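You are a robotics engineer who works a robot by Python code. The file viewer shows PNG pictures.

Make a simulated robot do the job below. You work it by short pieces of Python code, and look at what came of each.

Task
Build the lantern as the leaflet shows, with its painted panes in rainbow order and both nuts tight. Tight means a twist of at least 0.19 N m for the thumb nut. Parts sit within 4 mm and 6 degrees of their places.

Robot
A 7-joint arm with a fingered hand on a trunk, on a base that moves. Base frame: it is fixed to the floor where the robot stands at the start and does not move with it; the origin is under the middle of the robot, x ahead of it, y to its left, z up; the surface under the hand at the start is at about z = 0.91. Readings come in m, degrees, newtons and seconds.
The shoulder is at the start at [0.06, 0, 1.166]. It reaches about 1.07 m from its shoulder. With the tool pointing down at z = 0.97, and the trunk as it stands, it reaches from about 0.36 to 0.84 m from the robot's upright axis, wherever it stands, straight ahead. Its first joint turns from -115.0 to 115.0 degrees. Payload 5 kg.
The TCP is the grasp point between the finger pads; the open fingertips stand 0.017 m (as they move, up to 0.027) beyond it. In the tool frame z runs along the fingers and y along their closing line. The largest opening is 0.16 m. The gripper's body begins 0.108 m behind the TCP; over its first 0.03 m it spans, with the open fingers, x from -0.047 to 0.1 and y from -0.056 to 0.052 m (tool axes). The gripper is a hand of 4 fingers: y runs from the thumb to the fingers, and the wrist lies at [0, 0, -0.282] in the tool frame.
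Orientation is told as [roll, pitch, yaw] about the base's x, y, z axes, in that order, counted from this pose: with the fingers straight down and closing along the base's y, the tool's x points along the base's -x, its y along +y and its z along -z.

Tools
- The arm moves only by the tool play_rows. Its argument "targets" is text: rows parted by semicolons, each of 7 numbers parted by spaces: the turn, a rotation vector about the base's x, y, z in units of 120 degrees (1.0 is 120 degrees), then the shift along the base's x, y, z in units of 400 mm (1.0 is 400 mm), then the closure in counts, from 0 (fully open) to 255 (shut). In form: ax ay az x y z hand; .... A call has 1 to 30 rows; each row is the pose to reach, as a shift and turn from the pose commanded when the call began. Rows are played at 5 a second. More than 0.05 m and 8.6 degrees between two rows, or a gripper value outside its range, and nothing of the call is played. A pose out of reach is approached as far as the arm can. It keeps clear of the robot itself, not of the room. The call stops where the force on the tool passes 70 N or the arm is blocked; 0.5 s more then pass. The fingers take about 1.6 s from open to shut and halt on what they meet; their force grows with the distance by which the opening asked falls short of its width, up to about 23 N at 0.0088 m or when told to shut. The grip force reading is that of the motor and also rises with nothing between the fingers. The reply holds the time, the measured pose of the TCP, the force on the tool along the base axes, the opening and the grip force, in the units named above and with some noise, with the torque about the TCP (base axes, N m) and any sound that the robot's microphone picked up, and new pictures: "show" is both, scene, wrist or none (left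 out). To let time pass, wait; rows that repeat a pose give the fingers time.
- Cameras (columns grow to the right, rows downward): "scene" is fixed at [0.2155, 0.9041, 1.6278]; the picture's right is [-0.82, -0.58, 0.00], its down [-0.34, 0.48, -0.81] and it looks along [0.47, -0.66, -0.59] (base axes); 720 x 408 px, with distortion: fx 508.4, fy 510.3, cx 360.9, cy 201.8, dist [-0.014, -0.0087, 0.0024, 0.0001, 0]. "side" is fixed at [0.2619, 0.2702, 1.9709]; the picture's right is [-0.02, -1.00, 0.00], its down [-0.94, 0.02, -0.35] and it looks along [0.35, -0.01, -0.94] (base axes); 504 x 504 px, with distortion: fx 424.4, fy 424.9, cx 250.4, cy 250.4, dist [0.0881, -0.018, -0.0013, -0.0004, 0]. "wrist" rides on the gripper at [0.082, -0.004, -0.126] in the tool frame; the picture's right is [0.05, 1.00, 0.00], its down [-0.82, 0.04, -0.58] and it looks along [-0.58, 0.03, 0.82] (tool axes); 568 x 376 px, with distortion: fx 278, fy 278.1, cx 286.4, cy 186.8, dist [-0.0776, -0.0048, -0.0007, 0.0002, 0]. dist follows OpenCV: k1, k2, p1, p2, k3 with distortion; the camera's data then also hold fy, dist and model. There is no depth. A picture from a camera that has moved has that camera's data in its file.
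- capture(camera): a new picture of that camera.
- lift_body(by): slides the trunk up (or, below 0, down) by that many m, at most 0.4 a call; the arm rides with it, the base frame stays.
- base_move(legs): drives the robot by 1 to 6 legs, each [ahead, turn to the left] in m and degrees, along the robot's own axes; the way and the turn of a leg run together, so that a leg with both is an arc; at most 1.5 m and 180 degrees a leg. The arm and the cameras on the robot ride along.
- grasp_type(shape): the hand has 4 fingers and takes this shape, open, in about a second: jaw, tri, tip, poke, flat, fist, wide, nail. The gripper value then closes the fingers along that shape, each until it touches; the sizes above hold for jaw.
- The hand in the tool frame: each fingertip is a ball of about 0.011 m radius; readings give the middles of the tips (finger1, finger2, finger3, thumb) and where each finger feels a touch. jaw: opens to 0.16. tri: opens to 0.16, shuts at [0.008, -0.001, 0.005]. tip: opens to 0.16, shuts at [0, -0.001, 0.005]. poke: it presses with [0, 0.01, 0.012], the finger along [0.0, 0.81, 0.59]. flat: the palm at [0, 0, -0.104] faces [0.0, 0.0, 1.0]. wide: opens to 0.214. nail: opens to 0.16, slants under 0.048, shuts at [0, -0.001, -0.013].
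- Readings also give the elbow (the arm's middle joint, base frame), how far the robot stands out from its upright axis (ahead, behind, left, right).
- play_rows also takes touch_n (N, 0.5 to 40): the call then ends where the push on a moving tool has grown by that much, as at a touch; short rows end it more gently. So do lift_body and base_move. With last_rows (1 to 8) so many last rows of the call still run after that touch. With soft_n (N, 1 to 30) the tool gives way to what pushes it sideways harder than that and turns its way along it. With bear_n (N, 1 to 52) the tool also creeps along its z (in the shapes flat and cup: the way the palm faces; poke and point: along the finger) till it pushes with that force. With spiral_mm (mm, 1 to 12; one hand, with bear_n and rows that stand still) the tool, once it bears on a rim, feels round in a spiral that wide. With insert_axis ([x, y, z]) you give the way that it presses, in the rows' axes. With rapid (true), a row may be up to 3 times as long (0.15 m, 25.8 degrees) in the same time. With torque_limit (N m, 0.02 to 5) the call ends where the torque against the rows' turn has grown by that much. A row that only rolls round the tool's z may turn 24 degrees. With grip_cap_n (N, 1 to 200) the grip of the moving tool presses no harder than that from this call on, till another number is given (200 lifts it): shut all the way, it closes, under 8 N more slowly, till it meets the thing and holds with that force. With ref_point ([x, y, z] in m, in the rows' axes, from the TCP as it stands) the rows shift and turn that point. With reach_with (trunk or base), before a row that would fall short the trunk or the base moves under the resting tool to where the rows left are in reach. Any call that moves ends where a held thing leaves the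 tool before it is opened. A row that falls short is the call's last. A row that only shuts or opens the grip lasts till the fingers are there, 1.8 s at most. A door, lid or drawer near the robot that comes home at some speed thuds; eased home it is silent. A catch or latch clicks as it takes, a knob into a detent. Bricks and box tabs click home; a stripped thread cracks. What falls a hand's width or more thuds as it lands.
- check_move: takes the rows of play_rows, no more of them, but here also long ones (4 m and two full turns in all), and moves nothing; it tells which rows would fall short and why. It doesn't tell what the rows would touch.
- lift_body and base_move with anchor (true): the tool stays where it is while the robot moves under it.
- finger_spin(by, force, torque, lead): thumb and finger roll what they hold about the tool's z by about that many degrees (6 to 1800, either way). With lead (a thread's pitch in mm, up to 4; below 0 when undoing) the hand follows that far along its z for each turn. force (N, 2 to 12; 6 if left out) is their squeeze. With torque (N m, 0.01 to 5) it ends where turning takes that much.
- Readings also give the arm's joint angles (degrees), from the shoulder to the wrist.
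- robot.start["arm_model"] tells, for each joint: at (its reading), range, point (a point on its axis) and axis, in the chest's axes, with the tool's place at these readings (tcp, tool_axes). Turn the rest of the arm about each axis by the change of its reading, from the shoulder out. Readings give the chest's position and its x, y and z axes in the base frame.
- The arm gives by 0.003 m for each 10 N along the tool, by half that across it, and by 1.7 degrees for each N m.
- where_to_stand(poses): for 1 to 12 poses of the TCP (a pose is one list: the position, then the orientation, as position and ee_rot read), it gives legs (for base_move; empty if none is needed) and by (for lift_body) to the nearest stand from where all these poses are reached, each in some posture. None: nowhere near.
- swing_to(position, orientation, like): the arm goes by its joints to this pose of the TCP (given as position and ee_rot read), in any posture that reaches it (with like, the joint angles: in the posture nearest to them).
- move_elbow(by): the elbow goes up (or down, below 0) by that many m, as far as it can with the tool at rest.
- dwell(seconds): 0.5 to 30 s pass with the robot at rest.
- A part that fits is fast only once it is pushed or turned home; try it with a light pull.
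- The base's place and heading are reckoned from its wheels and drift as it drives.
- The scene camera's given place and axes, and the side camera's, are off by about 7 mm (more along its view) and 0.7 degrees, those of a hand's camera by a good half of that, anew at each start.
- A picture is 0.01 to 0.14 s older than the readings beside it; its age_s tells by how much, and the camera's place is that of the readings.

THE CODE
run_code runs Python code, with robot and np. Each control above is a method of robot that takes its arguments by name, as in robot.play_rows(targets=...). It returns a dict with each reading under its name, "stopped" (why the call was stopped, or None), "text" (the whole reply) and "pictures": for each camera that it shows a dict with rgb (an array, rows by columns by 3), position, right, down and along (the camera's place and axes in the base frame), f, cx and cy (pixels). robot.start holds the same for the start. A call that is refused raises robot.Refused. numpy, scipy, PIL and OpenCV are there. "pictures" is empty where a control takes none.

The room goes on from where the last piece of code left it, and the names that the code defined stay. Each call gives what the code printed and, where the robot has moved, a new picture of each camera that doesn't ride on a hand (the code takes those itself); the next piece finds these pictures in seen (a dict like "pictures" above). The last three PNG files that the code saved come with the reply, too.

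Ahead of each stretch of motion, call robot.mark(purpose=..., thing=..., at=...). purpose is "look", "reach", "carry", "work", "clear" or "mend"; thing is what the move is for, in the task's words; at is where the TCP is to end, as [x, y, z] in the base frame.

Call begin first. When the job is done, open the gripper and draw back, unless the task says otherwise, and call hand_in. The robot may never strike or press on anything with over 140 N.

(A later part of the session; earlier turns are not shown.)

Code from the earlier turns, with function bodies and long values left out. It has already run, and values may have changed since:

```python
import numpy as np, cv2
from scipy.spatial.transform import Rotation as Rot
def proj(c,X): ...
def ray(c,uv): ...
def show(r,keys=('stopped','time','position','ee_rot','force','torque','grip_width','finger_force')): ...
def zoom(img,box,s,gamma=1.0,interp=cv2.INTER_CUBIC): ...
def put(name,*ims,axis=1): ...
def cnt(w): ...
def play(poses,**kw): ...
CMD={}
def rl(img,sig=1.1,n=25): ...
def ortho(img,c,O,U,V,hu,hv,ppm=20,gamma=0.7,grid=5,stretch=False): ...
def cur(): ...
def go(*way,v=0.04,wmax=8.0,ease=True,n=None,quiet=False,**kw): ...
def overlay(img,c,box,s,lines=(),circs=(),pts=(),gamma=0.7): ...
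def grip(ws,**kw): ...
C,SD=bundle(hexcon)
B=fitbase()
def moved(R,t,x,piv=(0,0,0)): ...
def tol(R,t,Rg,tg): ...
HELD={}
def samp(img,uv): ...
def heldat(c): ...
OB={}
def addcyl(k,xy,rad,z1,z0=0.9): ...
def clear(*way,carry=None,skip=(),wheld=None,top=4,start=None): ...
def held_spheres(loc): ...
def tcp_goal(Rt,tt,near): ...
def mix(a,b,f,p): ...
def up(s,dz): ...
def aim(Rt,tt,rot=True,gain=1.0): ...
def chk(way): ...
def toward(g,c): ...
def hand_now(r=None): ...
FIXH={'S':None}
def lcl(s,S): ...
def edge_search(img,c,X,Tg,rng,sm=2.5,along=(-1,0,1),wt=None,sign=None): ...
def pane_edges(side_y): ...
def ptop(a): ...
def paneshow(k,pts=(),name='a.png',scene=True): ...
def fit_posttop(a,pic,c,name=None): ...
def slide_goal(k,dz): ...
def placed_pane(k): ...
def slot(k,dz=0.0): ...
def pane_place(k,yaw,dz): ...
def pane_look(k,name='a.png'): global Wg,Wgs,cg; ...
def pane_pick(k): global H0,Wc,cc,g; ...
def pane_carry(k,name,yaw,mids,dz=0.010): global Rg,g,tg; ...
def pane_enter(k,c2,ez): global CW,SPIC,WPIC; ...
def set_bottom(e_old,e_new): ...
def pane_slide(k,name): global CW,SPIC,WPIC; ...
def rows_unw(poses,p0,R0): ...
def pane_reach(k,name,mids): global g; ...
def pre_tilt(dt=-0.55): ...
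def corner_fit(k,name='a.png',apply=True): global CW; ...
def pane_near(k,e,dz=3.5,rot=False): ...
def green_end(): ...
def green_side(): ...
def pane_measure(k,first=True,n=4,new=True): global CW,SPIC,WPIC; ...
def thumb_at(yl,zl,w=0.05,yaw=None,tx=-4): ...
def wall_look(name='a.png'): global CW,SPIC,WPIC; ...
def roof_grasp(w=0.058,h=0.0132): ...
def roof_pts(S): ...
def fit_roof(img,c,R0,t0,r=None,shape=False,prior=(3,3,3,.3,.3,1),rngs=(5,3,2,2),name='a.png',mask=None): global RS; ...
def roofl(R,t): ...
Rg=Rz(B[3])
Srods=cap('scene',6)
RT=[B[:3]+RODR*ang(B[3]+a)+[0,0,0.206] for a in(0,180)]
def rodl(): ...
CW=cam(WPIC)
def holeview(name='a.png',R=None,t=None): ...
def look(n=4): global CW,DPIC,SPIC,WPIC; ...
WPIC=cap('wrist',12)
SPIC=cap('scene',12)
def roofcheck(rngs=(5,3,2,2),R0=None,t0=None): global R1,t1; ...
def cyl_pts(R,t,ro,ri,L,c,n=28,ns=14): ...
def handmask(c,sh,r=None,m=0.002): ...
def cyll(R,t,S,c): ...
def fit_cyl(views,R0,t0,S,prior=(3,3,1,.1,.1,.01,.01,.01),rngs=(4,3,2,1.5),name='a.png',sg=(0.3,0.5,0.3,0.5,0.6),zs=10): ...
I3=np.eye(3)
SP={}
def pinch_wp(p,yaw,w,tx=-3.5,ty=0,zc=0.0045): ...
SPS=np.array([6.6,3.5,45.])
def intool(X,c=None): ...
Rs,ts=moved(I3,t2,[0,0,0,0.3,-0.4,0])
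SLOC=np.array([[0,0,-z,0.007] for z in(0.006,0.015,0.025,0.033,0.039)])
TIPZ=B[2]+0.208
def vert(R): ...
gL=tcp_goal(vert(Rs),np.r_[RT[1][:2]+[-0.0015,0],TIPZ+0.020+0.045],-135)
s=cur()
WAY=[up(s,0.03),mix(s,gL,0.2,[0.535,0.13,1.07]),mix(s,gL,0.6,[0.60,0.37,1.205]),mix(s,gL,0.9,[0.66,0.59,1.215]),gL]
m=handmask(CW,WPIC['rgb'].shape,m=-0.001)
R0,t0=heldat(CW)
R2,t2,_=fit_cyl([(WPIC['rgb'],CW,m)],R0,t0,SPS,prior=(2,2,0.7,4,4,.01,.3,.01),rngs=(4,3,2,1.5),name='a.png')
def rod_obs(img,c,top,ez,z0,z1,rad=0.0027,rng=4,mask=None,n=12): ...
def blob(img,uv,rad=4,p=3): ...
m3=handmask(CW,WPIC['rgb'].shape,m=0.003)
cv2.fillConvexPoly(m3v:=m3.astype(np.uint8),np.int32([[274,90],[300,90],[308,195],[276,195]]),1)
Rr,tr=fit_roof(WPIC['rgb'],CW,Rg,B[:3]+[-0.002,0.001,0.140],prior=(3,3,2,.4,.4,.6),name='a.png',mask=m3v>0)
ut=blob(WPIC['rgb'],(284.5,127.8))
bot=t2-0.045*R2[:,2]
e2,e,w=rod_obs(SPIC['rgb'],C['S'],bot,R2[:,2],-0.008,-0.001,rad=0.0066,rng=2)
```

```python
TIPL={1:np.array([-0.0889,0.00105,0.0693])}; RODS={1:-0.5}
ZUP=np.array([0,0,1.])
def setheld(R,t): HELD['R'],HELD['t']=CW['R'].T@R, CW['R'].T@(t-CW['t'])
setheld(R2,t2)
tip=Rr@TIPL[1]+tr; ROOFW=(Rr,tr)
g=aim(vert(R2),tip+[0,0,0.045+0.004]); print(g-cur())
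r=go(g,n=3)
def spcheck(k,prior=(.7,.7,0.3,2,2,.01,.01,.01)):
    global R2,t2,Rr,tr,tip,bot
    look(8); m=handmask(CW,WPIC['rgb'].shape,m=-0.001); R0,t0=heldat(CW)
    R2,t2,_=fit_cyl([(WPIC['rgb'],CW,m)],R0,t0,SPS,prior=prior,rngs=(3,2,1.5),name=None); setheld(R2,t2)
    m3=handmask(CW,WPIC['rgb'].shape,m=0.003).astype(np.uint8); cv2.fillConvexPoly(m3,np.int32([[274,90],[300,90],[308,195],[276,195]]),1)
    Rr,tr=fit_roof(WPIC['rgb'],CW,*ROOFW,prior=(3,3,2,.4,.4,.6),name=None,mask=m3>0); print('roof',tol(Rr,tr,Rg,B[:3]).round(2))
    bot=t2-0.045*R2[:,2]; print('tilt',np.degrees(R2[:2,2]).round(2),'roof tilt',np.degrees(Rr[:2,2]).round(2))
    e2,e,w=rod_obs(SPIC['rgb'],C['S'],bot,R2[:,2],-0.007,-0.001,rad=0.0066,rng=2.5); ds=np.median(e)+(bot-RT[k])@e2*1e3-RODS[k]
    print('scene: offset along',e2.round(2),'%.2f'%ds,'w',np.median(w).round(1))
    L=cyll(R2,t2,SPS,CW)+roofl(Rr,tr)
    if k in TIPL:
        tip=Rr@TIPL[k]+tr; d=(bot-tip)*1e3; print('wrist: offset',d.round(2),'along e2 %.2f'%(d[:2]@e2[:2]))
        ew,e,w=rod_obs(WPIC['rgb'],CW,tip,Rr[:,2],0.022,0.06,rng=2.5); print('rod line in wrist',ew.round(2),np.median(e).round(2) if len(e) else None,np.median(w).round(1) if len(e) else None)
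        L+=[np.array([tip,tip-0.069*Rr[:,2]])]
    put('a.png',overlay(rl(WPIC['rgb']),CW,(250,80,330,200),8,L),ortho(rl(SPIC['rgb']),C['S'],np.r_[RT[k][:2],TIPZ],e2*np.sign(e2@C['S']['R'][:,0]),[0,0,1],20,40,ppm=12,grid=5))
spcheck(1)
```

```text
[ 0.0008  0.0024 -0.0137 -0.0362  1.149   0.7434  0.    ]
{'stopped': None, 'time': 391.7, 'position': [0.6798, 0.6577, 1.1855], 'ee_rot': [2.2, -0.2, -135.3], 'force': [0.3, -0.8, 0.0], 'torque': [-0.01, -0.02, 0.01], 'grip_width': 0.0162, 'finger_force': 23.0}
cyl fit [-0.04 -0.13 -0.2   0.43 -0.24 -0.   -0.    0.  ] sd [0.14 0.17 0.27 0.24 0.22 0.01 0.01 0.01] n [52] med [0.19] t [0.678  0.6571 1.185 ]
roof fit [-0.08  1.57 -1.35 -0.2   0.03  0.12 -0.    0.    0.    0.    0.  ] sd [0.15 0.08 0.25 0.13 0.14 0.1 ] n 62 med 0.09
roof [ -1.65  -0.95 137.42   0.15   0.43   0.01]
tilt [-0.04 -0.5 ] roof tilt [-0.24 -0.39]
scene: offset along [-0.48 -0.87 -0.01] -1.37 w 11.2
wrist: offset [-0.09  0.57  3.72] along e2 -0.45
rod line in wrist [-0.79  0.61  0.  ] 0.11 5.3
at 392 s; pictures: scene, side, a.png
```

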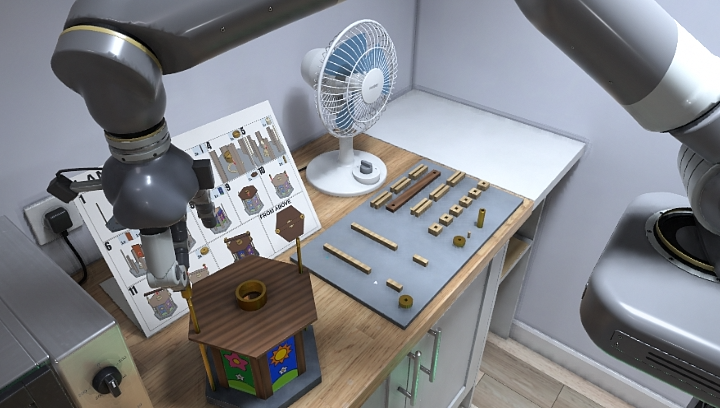

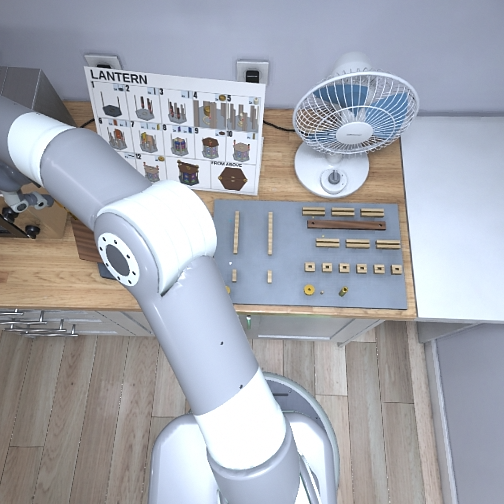

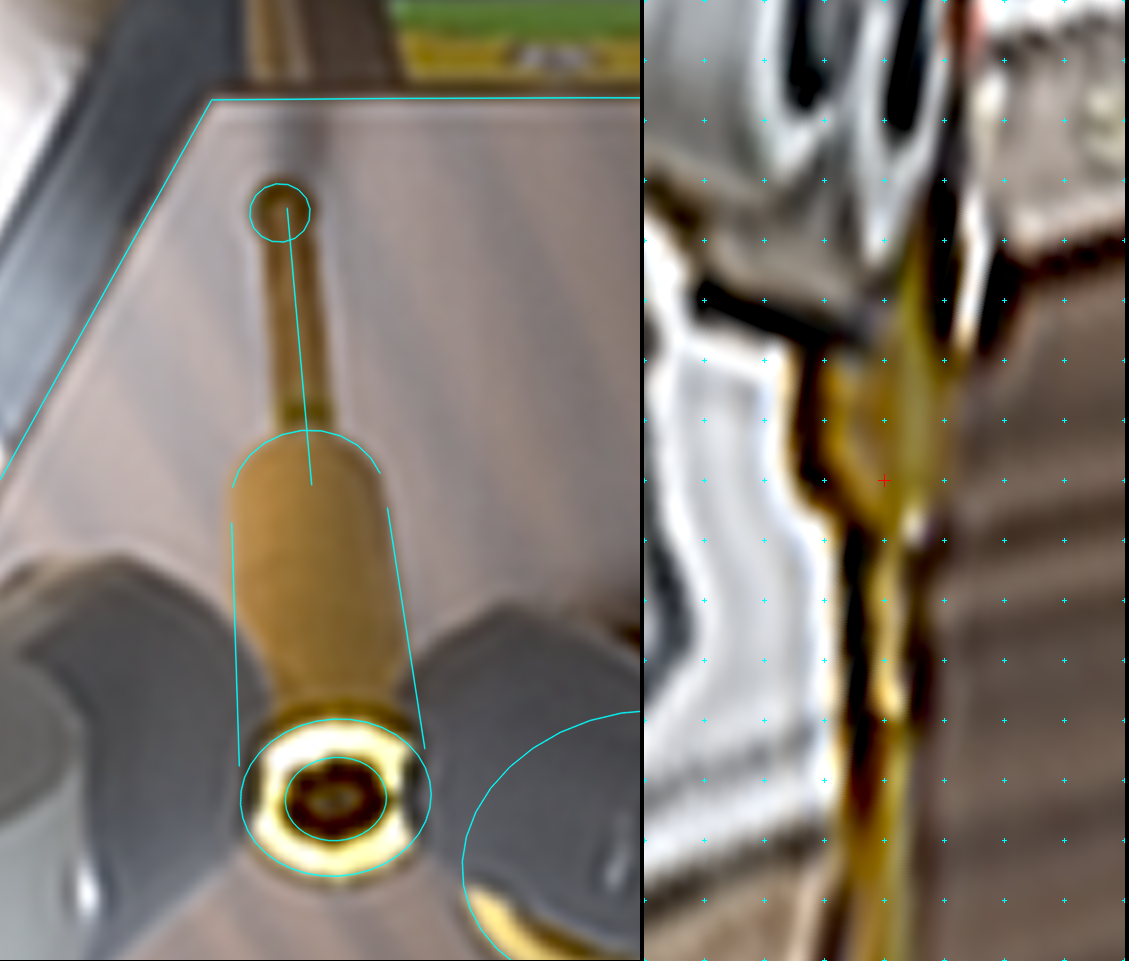

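```python
s=cur(); s[:2]+=[0.0,-0.0003]
dz=np.cumsum([2,2,2,3,4,4,3,3,4,5,5,5,5,5,5,5,4,3,2,2,1.5])*1e-3; print(dz[-1])
r=play([(s[:3]-[0,0,d],CMD['R'],s[6]) for d in dz],touch_n=3); show(r)
spcheck(1)
```

```text
0.0745
{'stopped': "stopped in row 9: the force on the tool changed by as much as was asked; the commanded pose now lies on the row's line, as far along as the tool got", 'time': 394.0, 'position': [0.6787, 0.659, 1.166], 'ee_rot': [2.2, -0.2, -135.3], 'force': [0.1, 0.0, 1.5], 'torque': [0.0, -0.02, -0.01], 'grip_width': 0.0163, 'finger_force': 23.0}
cyl fit [-0.09 -0.26 -0.14 -0.3  -0.06 -0.   -0.    0.  ] sd [0.14 0.17 0.27 0.23 0.21 0.01 0.01 0.01] n [53] med [0.15] t [0.6753 0.6568 1.1672]
roof fit [ 1.26 -0.24 -0.49 -0.22 -0.09  0.13 -0.    0.   -0.    0.    0.  ] sd [0.13 0.07 0.19 0.11 0.12 0.1 ] n 77 med 0.16
roof [ -0.31  -2.77 138.26   0.13   0.32   0.03]
tilt [-0.21 -0.19] roof tilt [-0.2  -0.28]
scene: offset along [-0.49 -0.87 -0.  ] -0.09 w 14.0
wrist: offset [ -0.67   0.73 -14.69] along e2 -0.32
rod line in wrist [-0.8  0.6  0. ] 0.35 5.3
at 394 s; pictures: scene, side, a.png
```

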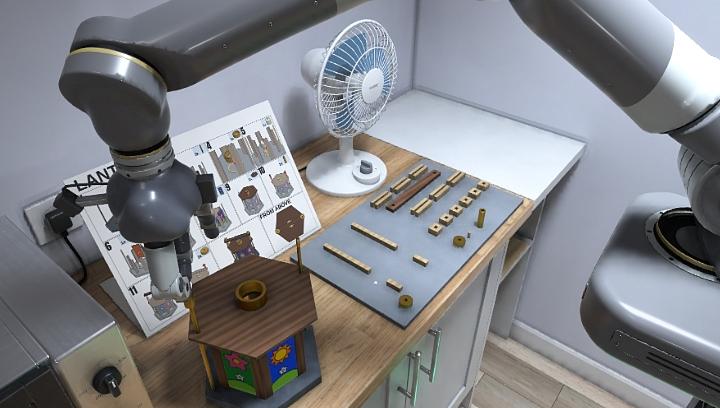

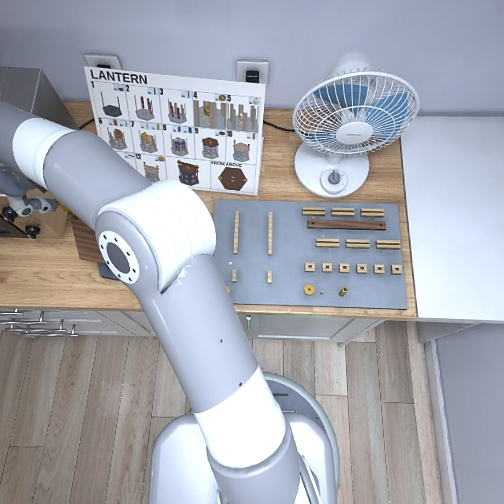

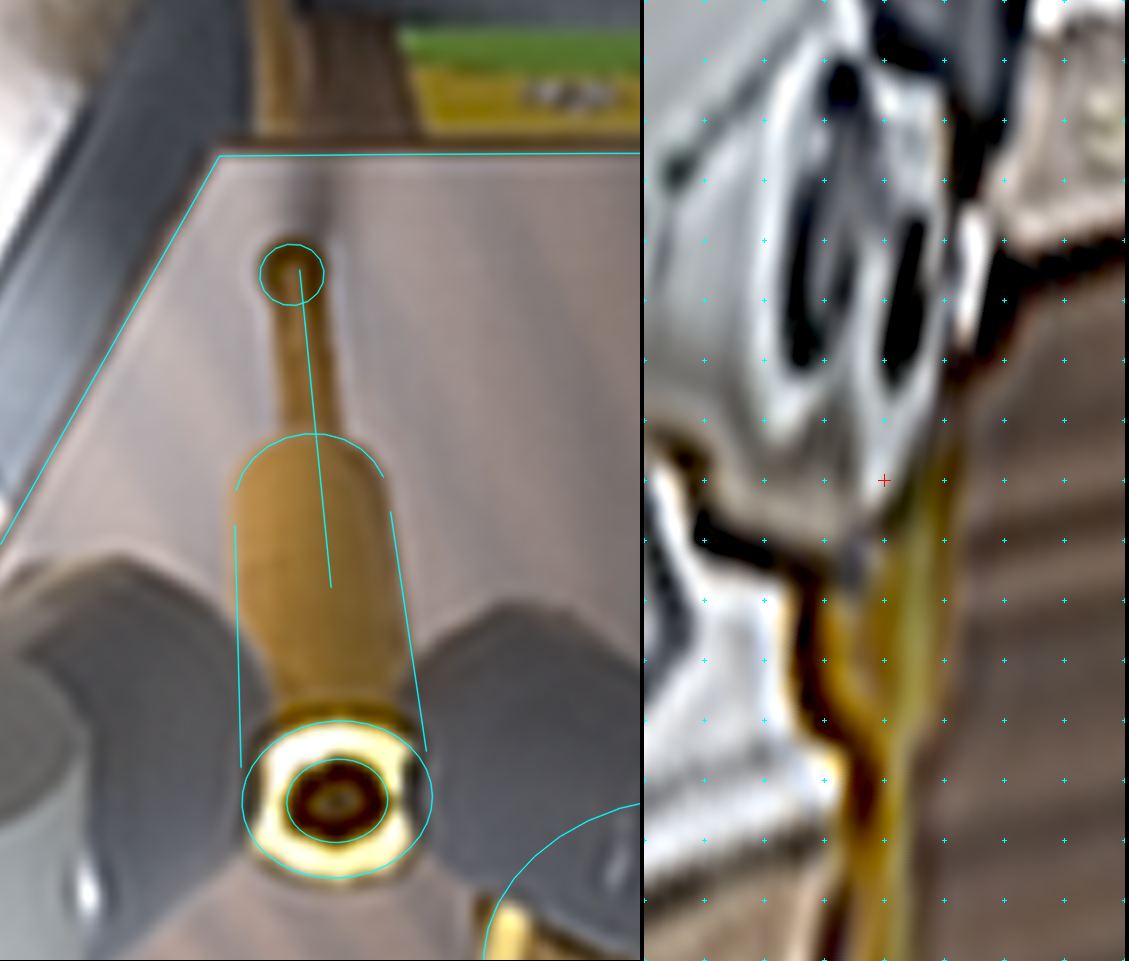

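```python
s=cur()
D=[(0.35,-0.4,0),(0.65,-0.75,0.3),(0.65,-0.75,1),(0.65,-0.75,2.5)]+[(0.65,-0.75,z) for z in(5,9,14,19,24,29,34,39,44,48,51,53,54.5,56,57)]
r=play([(s[:3]+np.array([a,b,-z])*1e-3,CMD['R'],s[6]) for a,b,z in D],touch_n=3.5); show(r)
spcheck(1)
```

```text
{'stopped': "stopped in row 19: the force on the tool changed by as much as was asked; the commanded pose now lies on the row's line, as far along as the tool got", 'time': 398.4, 'position': [0.6783, 0.6594, 1.1128], 'ee_rot': [2.2, -0.2, -135.3], 'force': [-0.2, 1.3, 2.3], 'torque': [-0.04, -0.01, -0.01], 'grip_width': 0.0163, 'finger_force': 23.5}
cyl fit [ 0.14 -0.1  -0.06  0.33  0.43 -0.    0.   -0.  ] sd [0.14 0.17 0.27 0.25 0.24 0.01 0.01 0.01] n [45] med [0.17] t [0.6759 0.6562 1.111 ]
roof fit [ 0.92 -0.45 -1.59 -0.39  0.1   0.23 -0.    0.   -0.    0.    0.  ] sd [0.12 0.06 0.12 0.09 0.08 0.11] n 94 med 0.20
roof [ -0.65  -2.97 137.16  -0.04   0.5    0.13]
tilt [ 0.22 -0.57] roof tilt [-0.07 -0.5 ]
scene: offset along [-0.49 -0.87 -0.01] 0.82 w 13.8
wrist: offset [ -0.31   0.34 -70.08] along e2 -0.15
rod line in wrist [-0.8  0.6  0. ] 0.24 6.1
at 398 s; pictures: scene, side, a.png
```

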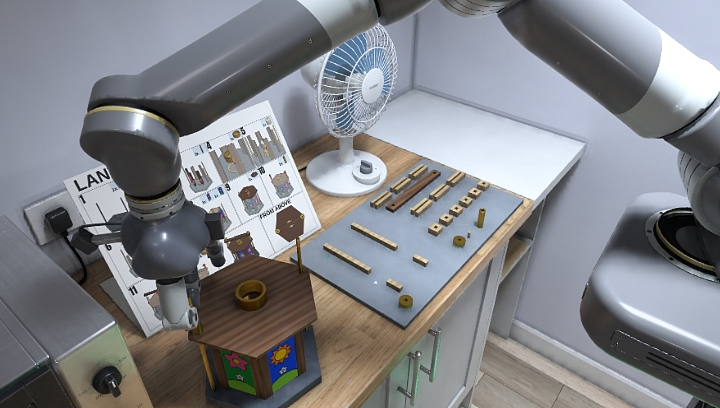

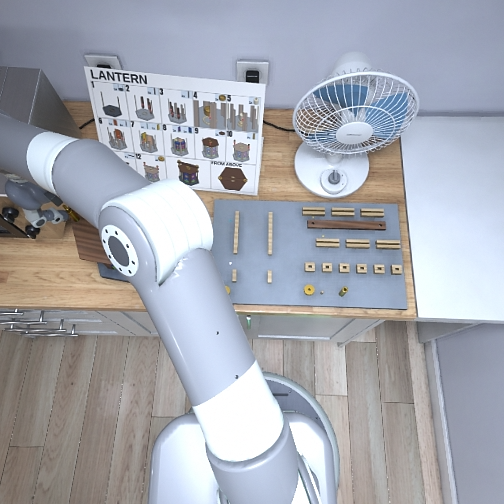

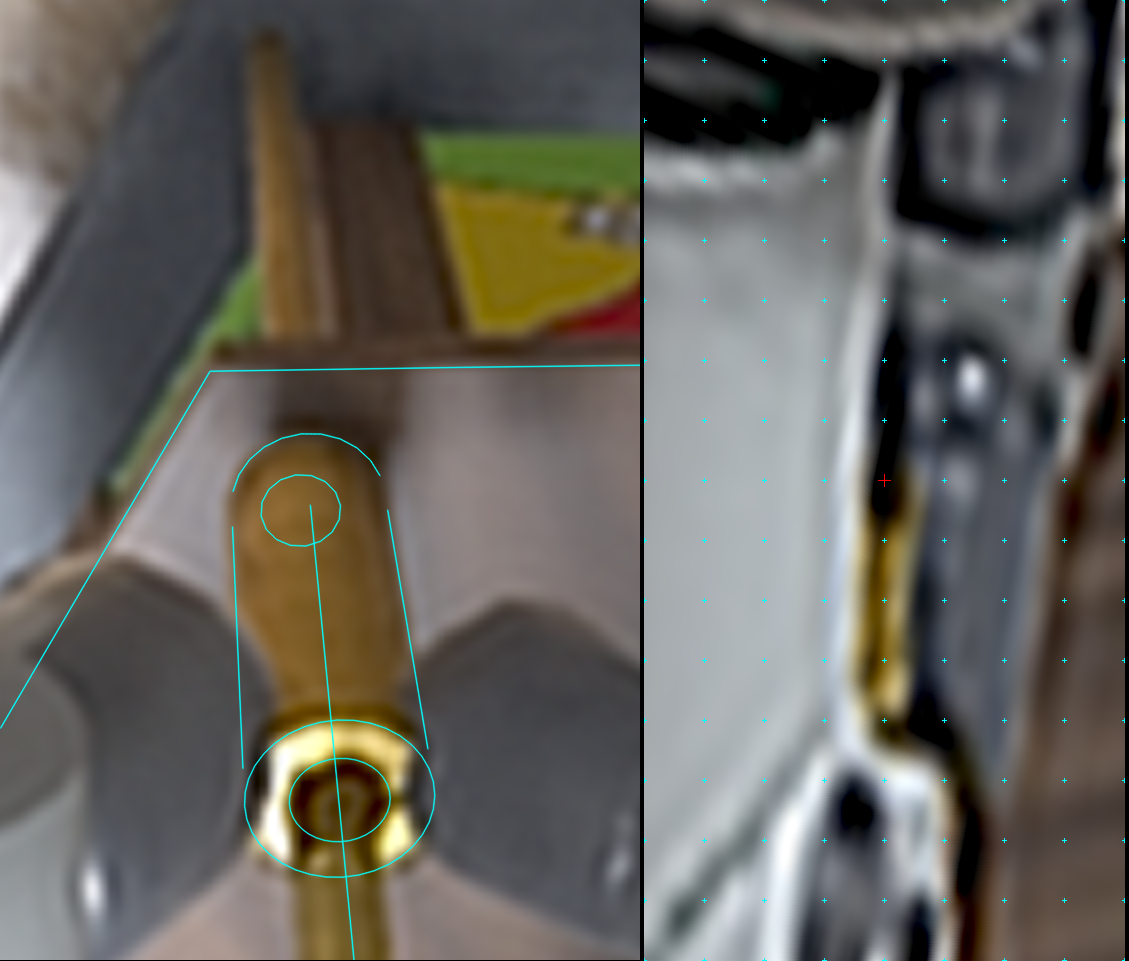

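```python
addcyl('sp180',RT[1][:2],0.0067,B[2]+0.184,B[2]+0.139); FIXH['S']=None
tB=SP['spB']+[-0.0015,0.0012,0.003]; gB=pinch_wp(tB-[0,0,0.009],-135,0.030)
s=cur(); s[6]=cnt(0.030)
WAY=[up(s,0.05),mix(s,gB,0.15,[0.668,0.62,1.18]),mix(s,gB,0.5,[0.595,0.38,1.185]),mix(s,gB,0.9,[0.532,0.09,1.06]),up(gB,0.032)]
c1=clear(*WAY,start=s,top=6); c2=clear(*WAY[1:],start=WAY[0],top=6); clear(gB,start=WAY[-1]); ok=chk(WAY+[gB])
if c1>0.004 and ok:
    robot.mark(purpose='clear',thing='spacer',at=[float(v) for v in WAY[0][:3]])
    r=grip([0.030])
    robot.mark(purpose='reach',thing='spacer',at=[float(v) for v in gB[:3]])
    r=go(*WAY,v=0.04,ease='soft')
    look(); m=handmask(CW,WPIC['rgb'].shape)
    R1,t1,_=fit_cyl([(WPIC['rgb'],CW,m)],I3,tB,SPS,prior=(3,3,1.5,.01,.01,.01,.5,.01),rngs=(6,4,2,1.5),name='a.png')
    put('c.png',overlay(rl(SPIC['rgb']),C['S'],(150,210,350,408),5,rodl()))
```

```text
clear: hand-sp180 7mm @0.00 [-2.0, 26.0, 8.0]; hand-rod180 10mm @0.00 [-2.0, 26.0, 8.0]; hand-spB 18mm @0.99 [-2.0, -28.0, 7.0]; hand-rod0 28mm @0.28 [-2.0, 26.0, 8.0]; hand-roof 29mm @0.00 [-2.0, -28.0, 7.0]; hand-post180 41mm @0.00 [-2.0, 26.0, 8.0]
clear: hand-spB 18mm @0.99 [-2.0, -28.0, 7.0]; hand-rod180 19mm @0.00 [-2.0, -28.0, 7.0]; hand-rod0 28mm @0.23 [-2.0, 26.0, 8.0]; hand-sp180 36mm @0.00 [-2.0, -28.0, 7.0]; hand-hold2 55mm @0.99 [-2.0, 26.0, 8.0]; hand-table 57mm @0.99 [-2.0, -28.0, 7.0]
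clear: hand-spB 8mm @0.71 [-2.0, -28.0, 7.0]; hand-table 25mm @0.86 [-2.0, -28.0, 7.0]; hand-hold2 32mm @0.86 [-2.0, 26.0, 8.0]; hand-hold3 37mm @0.86 [-2.0, 32.0, 2.0]
every row is in reach
{'stopped': None, 'time': 399.9, 'position': [0.6795, 0.6567, 1.1122], 'ee_rot': [2.2, -0.2, -135.3], 'force': [0.2, 0.6, 0.4], 'torque': [0.0, 0.01, 0.0], 'grip_width': 0.0296, 'finger_force': 0.0}
[[0.0304, 0.1227, -0.0143], [0.0, 0.0251, 0.0065], [-0.03, 0.1235, -0.0135], [0.0003, -0.027, 0.004]] {}
{'stopped': None, 'time': 405.1, 'position': [0.5221, 0.0302, 0.9981], 'ee_rot': [3.3, 0.2, -135.0], 'force': [0.0, 0.2, -0.6], 'torque': [0.0, 0.02, 0.03], 'grip_width': 0.0299, 'finger_force': 0.0}
cyl fit [ 1.6   1.49  0.09 -0.    0.    0.   -0.35 -0.  ] sd [0.2  0.27 0.63 0.01 0.01 0.01 0.09 0.01] n [79] med [0.19] t [0.5199 0.0329 0.9678]
at 405 s; pictures: scene, side, a.png, c.png
```

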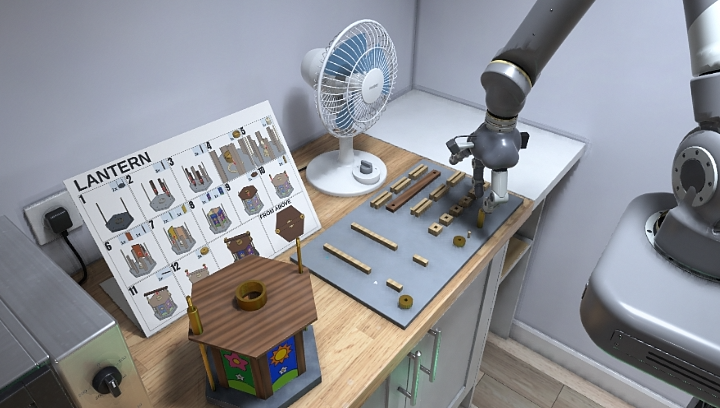

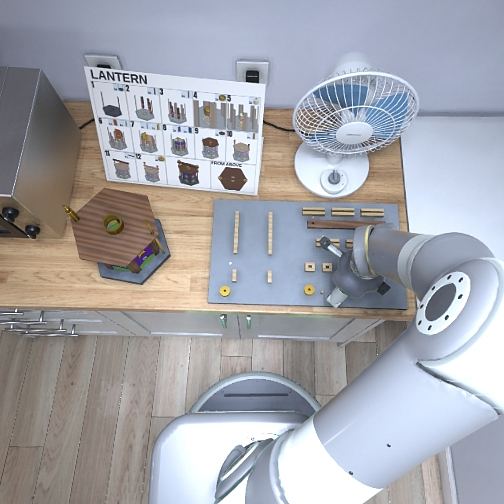

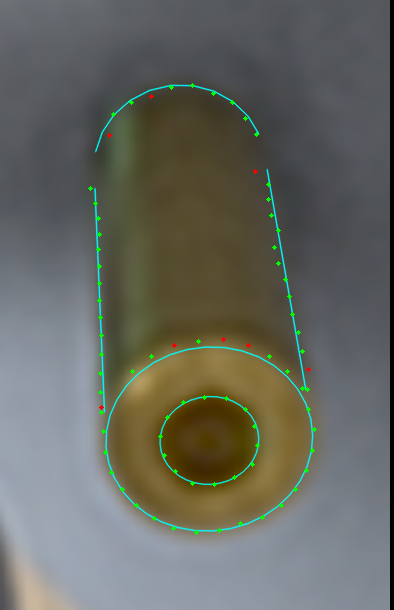

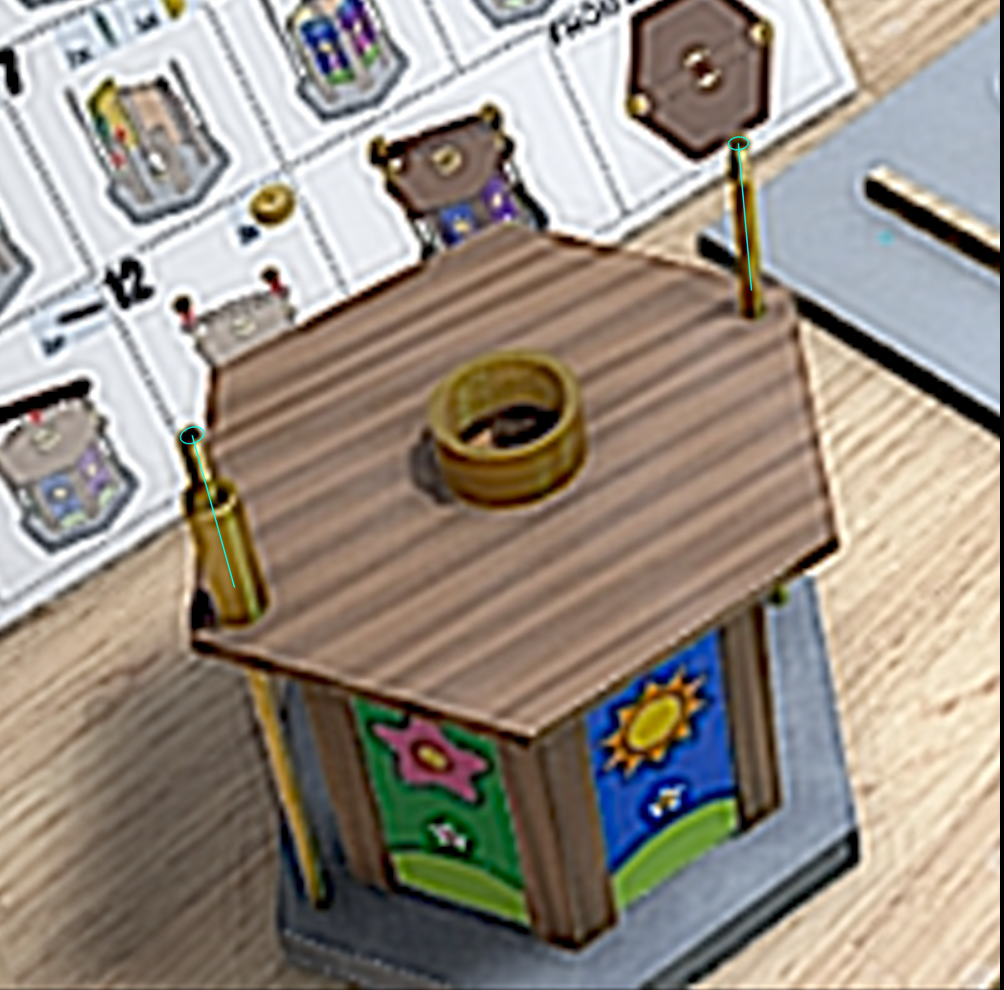

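```python
tB=t1.copy(); gB=pinch_wp(tB-[0,0,0.009],-135,0.030); g=toward(gB,CW); print(g-cur())
r=go(up(g,0.016),g,v=0.012,ease=True)
look(); m=handmask(CW,WPIC['rgb'].shape)
R1,t1,_=fit_cyl([(WPIC['rgb'],CW,m)],I3,tB,SPS,prior=(3,3,1.5,.01,.01,.01,.5,.01),rngs=(6,4,2,1.5),name=None)
q=intool(t1-[0,0,0.009]); print(q.round(1),r['fingertips'])
if abs(q[0])<1.8 and abs(q[1]+0.5)<2.2:
    r=grip([0.018,0.012,0.003])
    look(); m=handmask(CW,WPIC['rgb'].shape,m=-0.001)
    R2,t2,_=fit_cyl([(WPIC['rgb'],CW,m)],I3,t1,SPS,prior=(3,3,1.0,4,4,.01,.5,.01),rngs=(6,4,2,1.5),name='a.png'); print(intool(t2).round(1))
put('b.png',zoom(rl(WPIC['rgb']),(200,100,380,230),5))
```

```text
[-0.0004  0.0013 -0.0307  0.      0.      0.      0.    ]
{'stopped': None, 'time': 406.4, 'position': [0.5209, 0.0317, 0.9668], 'ee_rot': [3.4, 0.2, -135.0], 'force': [0.5, -0.5, 0.1], 'torque': [-0.01, 0.04, 0.0], 'grip_width': 0.0299, 'finger_force': 0.1}
cyl fit [-2.2  -1.66  0.41 -0.   -0.    0.   -0.25 -0.  ] sd [0.19 0.27 0.49 0.01 0.01 0.01 0.09 0.01] n [75] med [0.27] t [0.5177 0.0312 0.9682]
[-0.3 -1.   6.2] [[0.0296, 0.1251, -0.015], [0.0002, 0.0253, 0.0065], [-0.0296, 0.1253, -0.0154], [0.0003, -0.027, 0.004]]
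{'stopped': None, 'time': 408.1, 'position': [0.5207, 0.0318, 0.9665], 'ee_rot': [3.4, 0.2, -135.0], 'force': [0.2, 1.0, -0.3], 'torque': [0.01, 0.0, 0.03], 'grip_width': 0.0147, 'finger_force': 15.6}
[[0.0293, 0.109, -0.0015], [0.0005, 0.0139, 0.0041], [-0.03, 0.1073, -0.001], [0.0002, -0.0182, 0.0034]] {'touch': [None, [-0.0019, 0.0056, 0.0048], None, [-0.0008, -0.0084, 0.0028]]}
cyl fit [-1.09 -0.1   0.46  0.19 -0.98  0.   -0.33  0.  ] sd [0.29 0.4  0.68 0.29 0.24 0.01 0.09 0.01] n [54] med [0.19] t [0.5166 0.0311 0.9687]
[-1.  -0.8 -3.5]
at 408 s; pictures: scene, side, a.png, b.png
```

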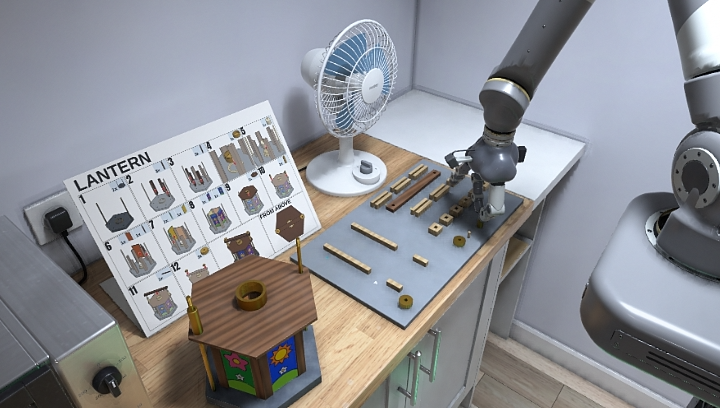

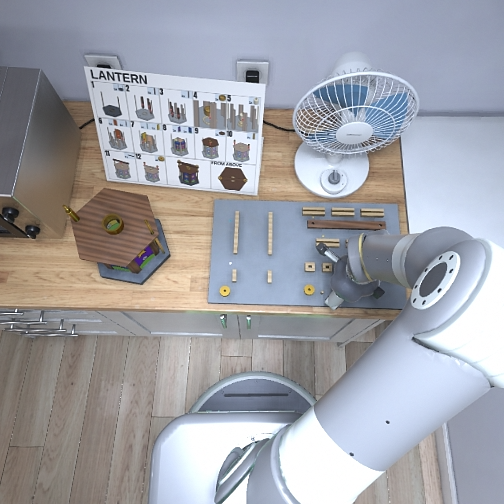

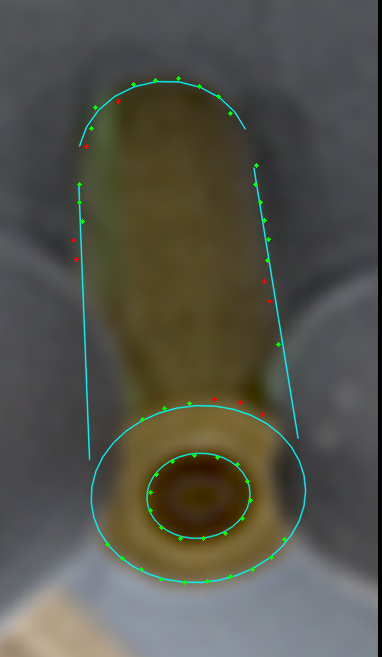

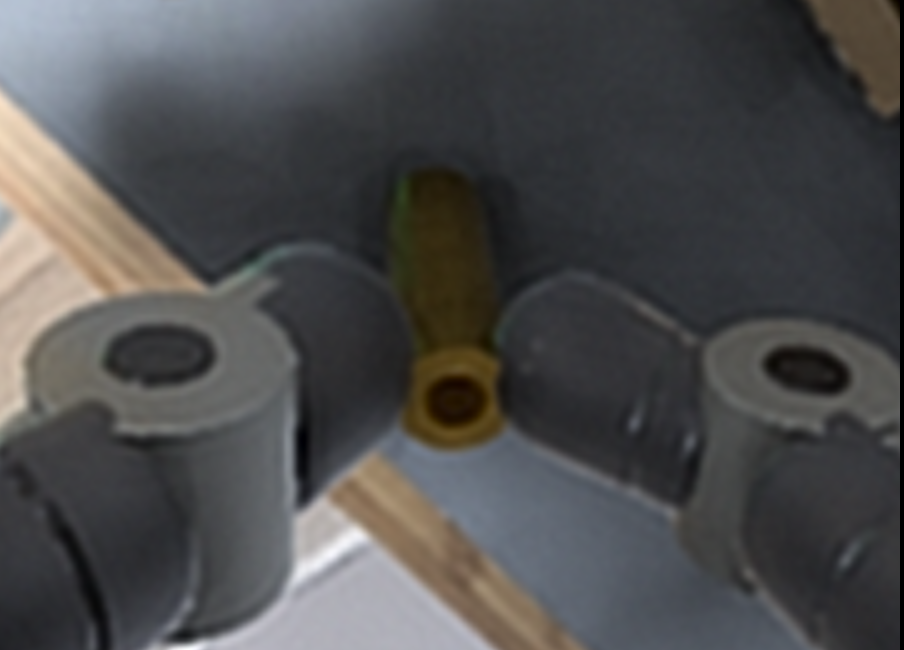

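```python
setheld(R2,t2); del OB['spB']; TIPZ=B[2]+0.2075
gR=tcp_goal(vert(R2),np.r_[RT[0][:2]+[-0.0018,0.001],TIPZ+0.020+0.045],-135); gR[4]+=0.6; print(gR)
s=cur(); WAY=[up(s,0.035),mix(s,gR,0.2,[0.535,0.08,1.08]),mix(s,gR,0.6,[0.59,0.30,1.20]),mix(s,gR,0.9,[0.628,0.44,1.21]),gR]
FIXH['S']=hand_now(); c1=clear(*WAY,carry=held_spheres(SLOC),skip=[('held','table')],top=6); clear(up(gR,-0.089),start=gR,top=6); ok=chk(WAY+[up(gR,-0.089)])
if ok and c1>0.008:
    robot.mark(purpose='carry',thing='spacer',at=[float(v) for v in up(gR,-0.089)[:3]])
    r=go(*WAY,v=0.04,ease='soft')
    e2,e,w=rod_obs(Srods['rgb'],C['S'],RT[0],ZUP,0.004,0.05,rng=2); print(e2,e.round(2),w.round(1)); RODS[0]=float(np.median(e))
    spcheck(0,prior=(2,2,0.7,4,4,.01,.01,.01))
    put('b.png',overlay(rl(WPIC['rgb']),CW,(60,0,420,300),4,roofl(Rr,tr)))
```

```text
[   0.6408    0.485     1.2008 -134.8422   -2.3321   -0.571   250.    ]
clear: held-rod0 18mm @0.99 [-3.0, -3.0, 38.0]; hand-table 32mm @0.00 [-2.0, -18.0, 7.0]; hand-hold4 32mm @0.00 [-32.0, 107.0, -0.0]; hand-hold3 39mm @0.00 [28.0, 109.0, -1.0]; hand-hold2 43mm @0.00 [-2.0, 17.0, 5.0]; hand-rod0 46mm @0.99 [-2.0, -18.0, 7.0]
clear: hand-rod0 0mm @0.61 [-2.0, 14.0, 8.0]; hand-roof 23mm @0.94 [-2.0, -18.0, 7.0]; hand-post0 32mm @0.94 [-2.0, -18.0, 7.0]; hand-Lpur 34mm @0.94 [-2.0, -18.0, 7.0]; hand-Lred 38mm @0.94 [-2.0, -18.0, 7.0]; hand-chim 47mm @0.94 [-2.0, -18.0, 7.0]
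every row is in reach
{'stopped': None, 'time': 412.5, 'position': [0.6416, 0.4842, 1.201], 'ee_rot': [2.7, -0.5, -134.9], 'force': [-0.5, -0.8, -0.4], 'torque': [-0.02, -0.01, 0.0], 'grip_width': 0.0129, 'finger_force': 23.5}
[-0.7125 -0.7016  0.    ] [ 0.6  -0.3  -0.08  0.07  0.08  0.08  0.15  0.08  0.31 -0.93] [3.3 5.7 4.9 5.6 5.9 5.6 5.1 5.2 5.4 8.2]
cyl fit [-0.09 -1.   -1.07  0.34  0.85 -0.   -0.   -0.  ] sd [0.24 0.33 0.54 0.26 0.22 0.01 0.01 0.01] n [56] med [0.12] t [0.6378 0.4808 1.201 ]
roof fit [ 0.68  0.21 -0.45 -0.26 -0.4   0.17  0.    0.   -0.   -0.    0.  ] sd [0.09 0.1  0.3  0.14 0.15 0.11] n 76 med 0.20
roof [ -0.88  -2.31 138.3    0.09   0.01   0.07]
tilt [ 0.79 -0.63] roof tilt [-0.09  0.01]
scene: offset along [-0.71 -0.7   0.  ] 2.63 w 16.5
at 412 s; pictures: scene, side, a.png, b.png
```

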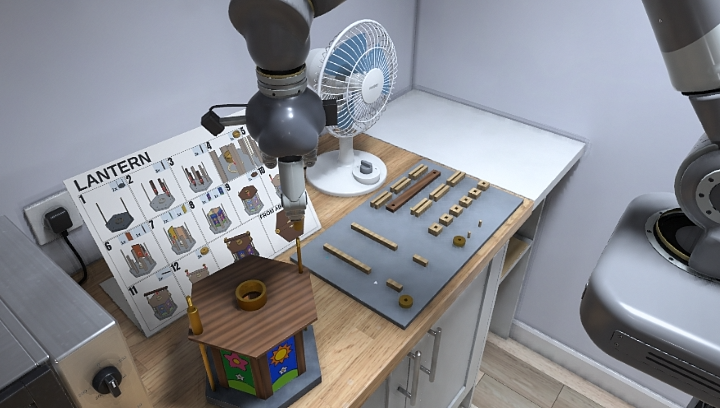

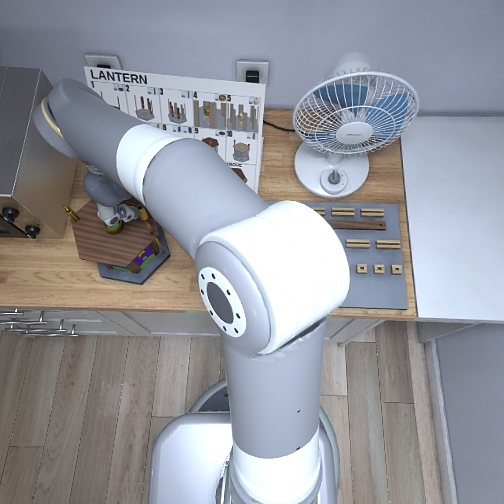

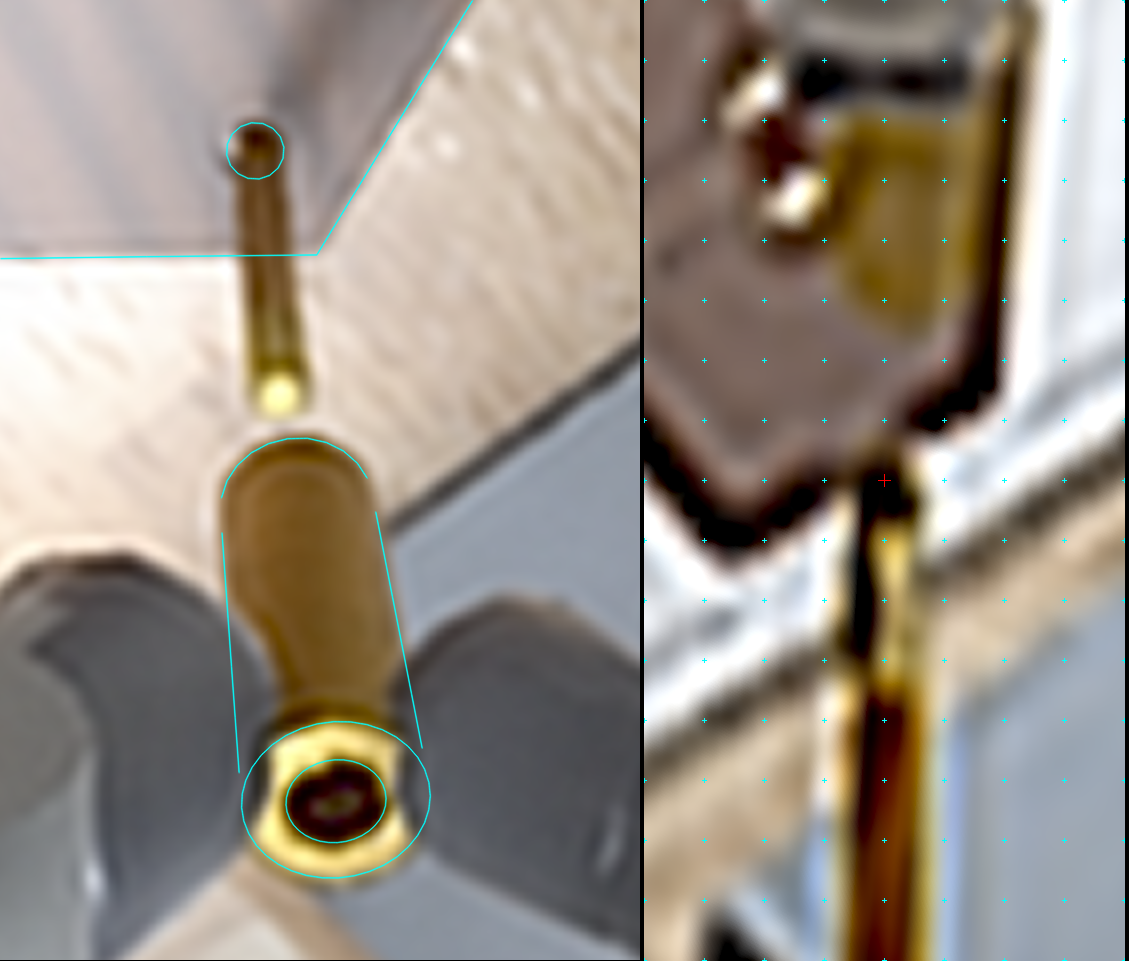

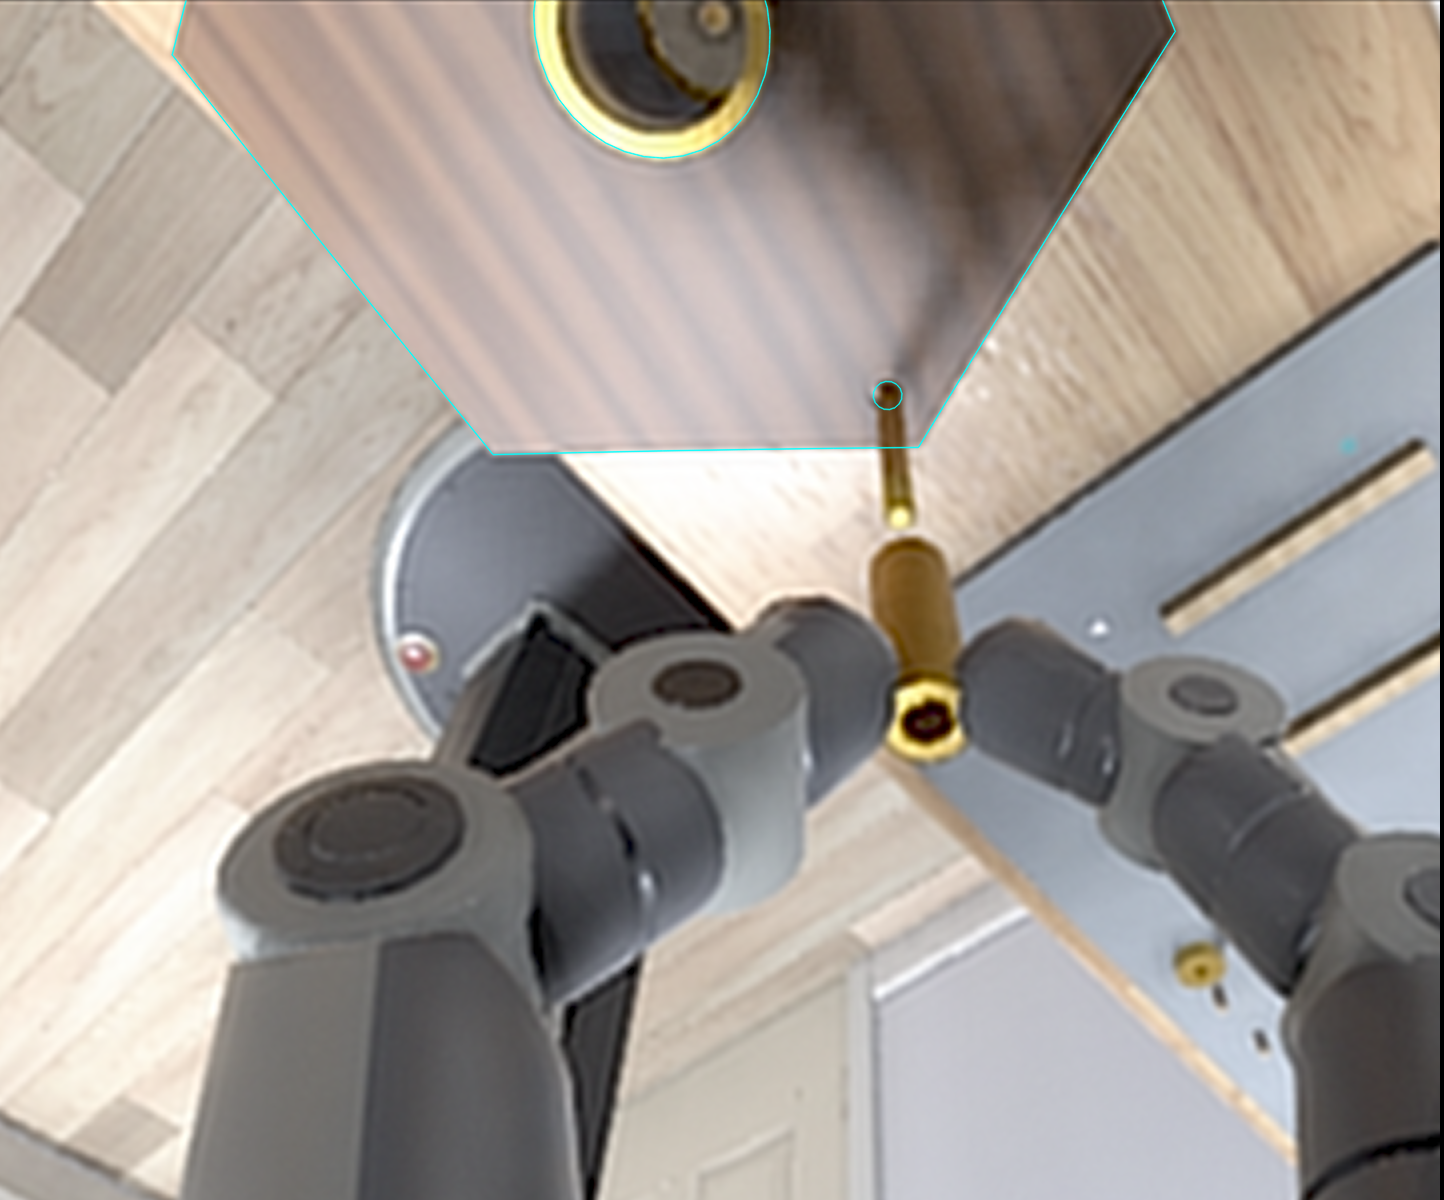

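```python
ut=blob(WPIC['rgb'],(284.6,128.8),rad=2.5); print(ut)
def tipat(ut,h):
    d=ray(CW,ut); return CW['t']+d*(((tr+h*Rr[:,2])-CW['t'])@Rr[:,2]/(d@Rr[:,2]))
for u in(ut,np.array([284.55,128.7])):
    P=tipat(u,0.0695); print(P.round(4),(Rr.T@(P-tr)*1e3).round(2),((bot-P)*1e3).round(2),((bot-P)@e2*1e3).round(2))
ew,e,w=rod_obs(WPIC['rgb'],CW,P,Rr[:,2],0.004,0.06,rng=2.5); print(ew,e.round(2),w.round(1))
```

```text
[284.3622 129.4274]
[0.6375 0.483  1.1367] [89.51 -0.03 69.5 ] [-0.36 -1.67 19.32] 1.43
[0.638  0.4833 1.1367] [89.07  0.38 69.5 ] [-0.86 -2.01 19.32] 2.02
[-0.7917  0.6109 -0.0014] [-0.    0.04  0.08  0.12  0.12  0.12  0.3   0.34  0.26  0.22  0.23  0.28] [5.9 5.2 5.1 5.  4.8 4.8 5.  5.2 5.2 5.3 5.1 5.2]
at 412 s; pictures: none, as the robot has not moved
```

```python
TIPL[0]=np.array([0.0891,0.0003,0.0695]); TIPL[1]=TIPL[1]+Rr.T@np.array([-0.8,0.6,0])*0.0002; ROOFW=(Rr,tr)
tip=Rr@TIPL[0]+tr
g=aim(vert(R2),tip+[0,0,0.045+0.004]); print(g-cur())
r=go(g,n=3)
spcheck(0)
```

```text
[ 0.0001  0.0025 -0.0153 -0.0056 -1.0079  0.1136  0.    ]
{'stopped': None, 'time': 413.5, 'position': [0.6414, 0.4852, 1.1851], 'ee_rot': [3.2, -0.4, -134.8], 'force': [-0.2, -0.1, 0.0], 'torque': [-0.02, -0.01, -0.01], 'grip_width': 0.0129, 'finger_force': 23.4}
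cyl fit [-0.13 -0.04 -0.23  0.12 -0.15 -0.   -0.   -0.  ] sd [0.13 0.18 0.27 0.25 0.21 0.01 0.01 0.01] n [56] med [0.19] t [0.6391 0.4829 1.1858]
roof fit [ 0.3   0.69  1.08 -0.1   0.35  0.38 -0.    0.   -0.    0.    0.  ] sd [0.09 0.1  0.28 0.13 0.14 0.11] n 80 med 0.20
roof [ -0.58  -1.62 139.38  -0.01   0.36   0.44]
tilt [ 0.24 -0.41] roof tilt [-0.07 -0.35]
scene: offset along [-0.71 -0.7  -0.  ] 1.45 w 15.4
wrist: offset [-0.25  0.95  3.58] along e2 -0.48
rod line in wrist [-0.82  0.58  0.  ] 0.7 5.1
at 413 s; pictures: scene, side, a.png
```

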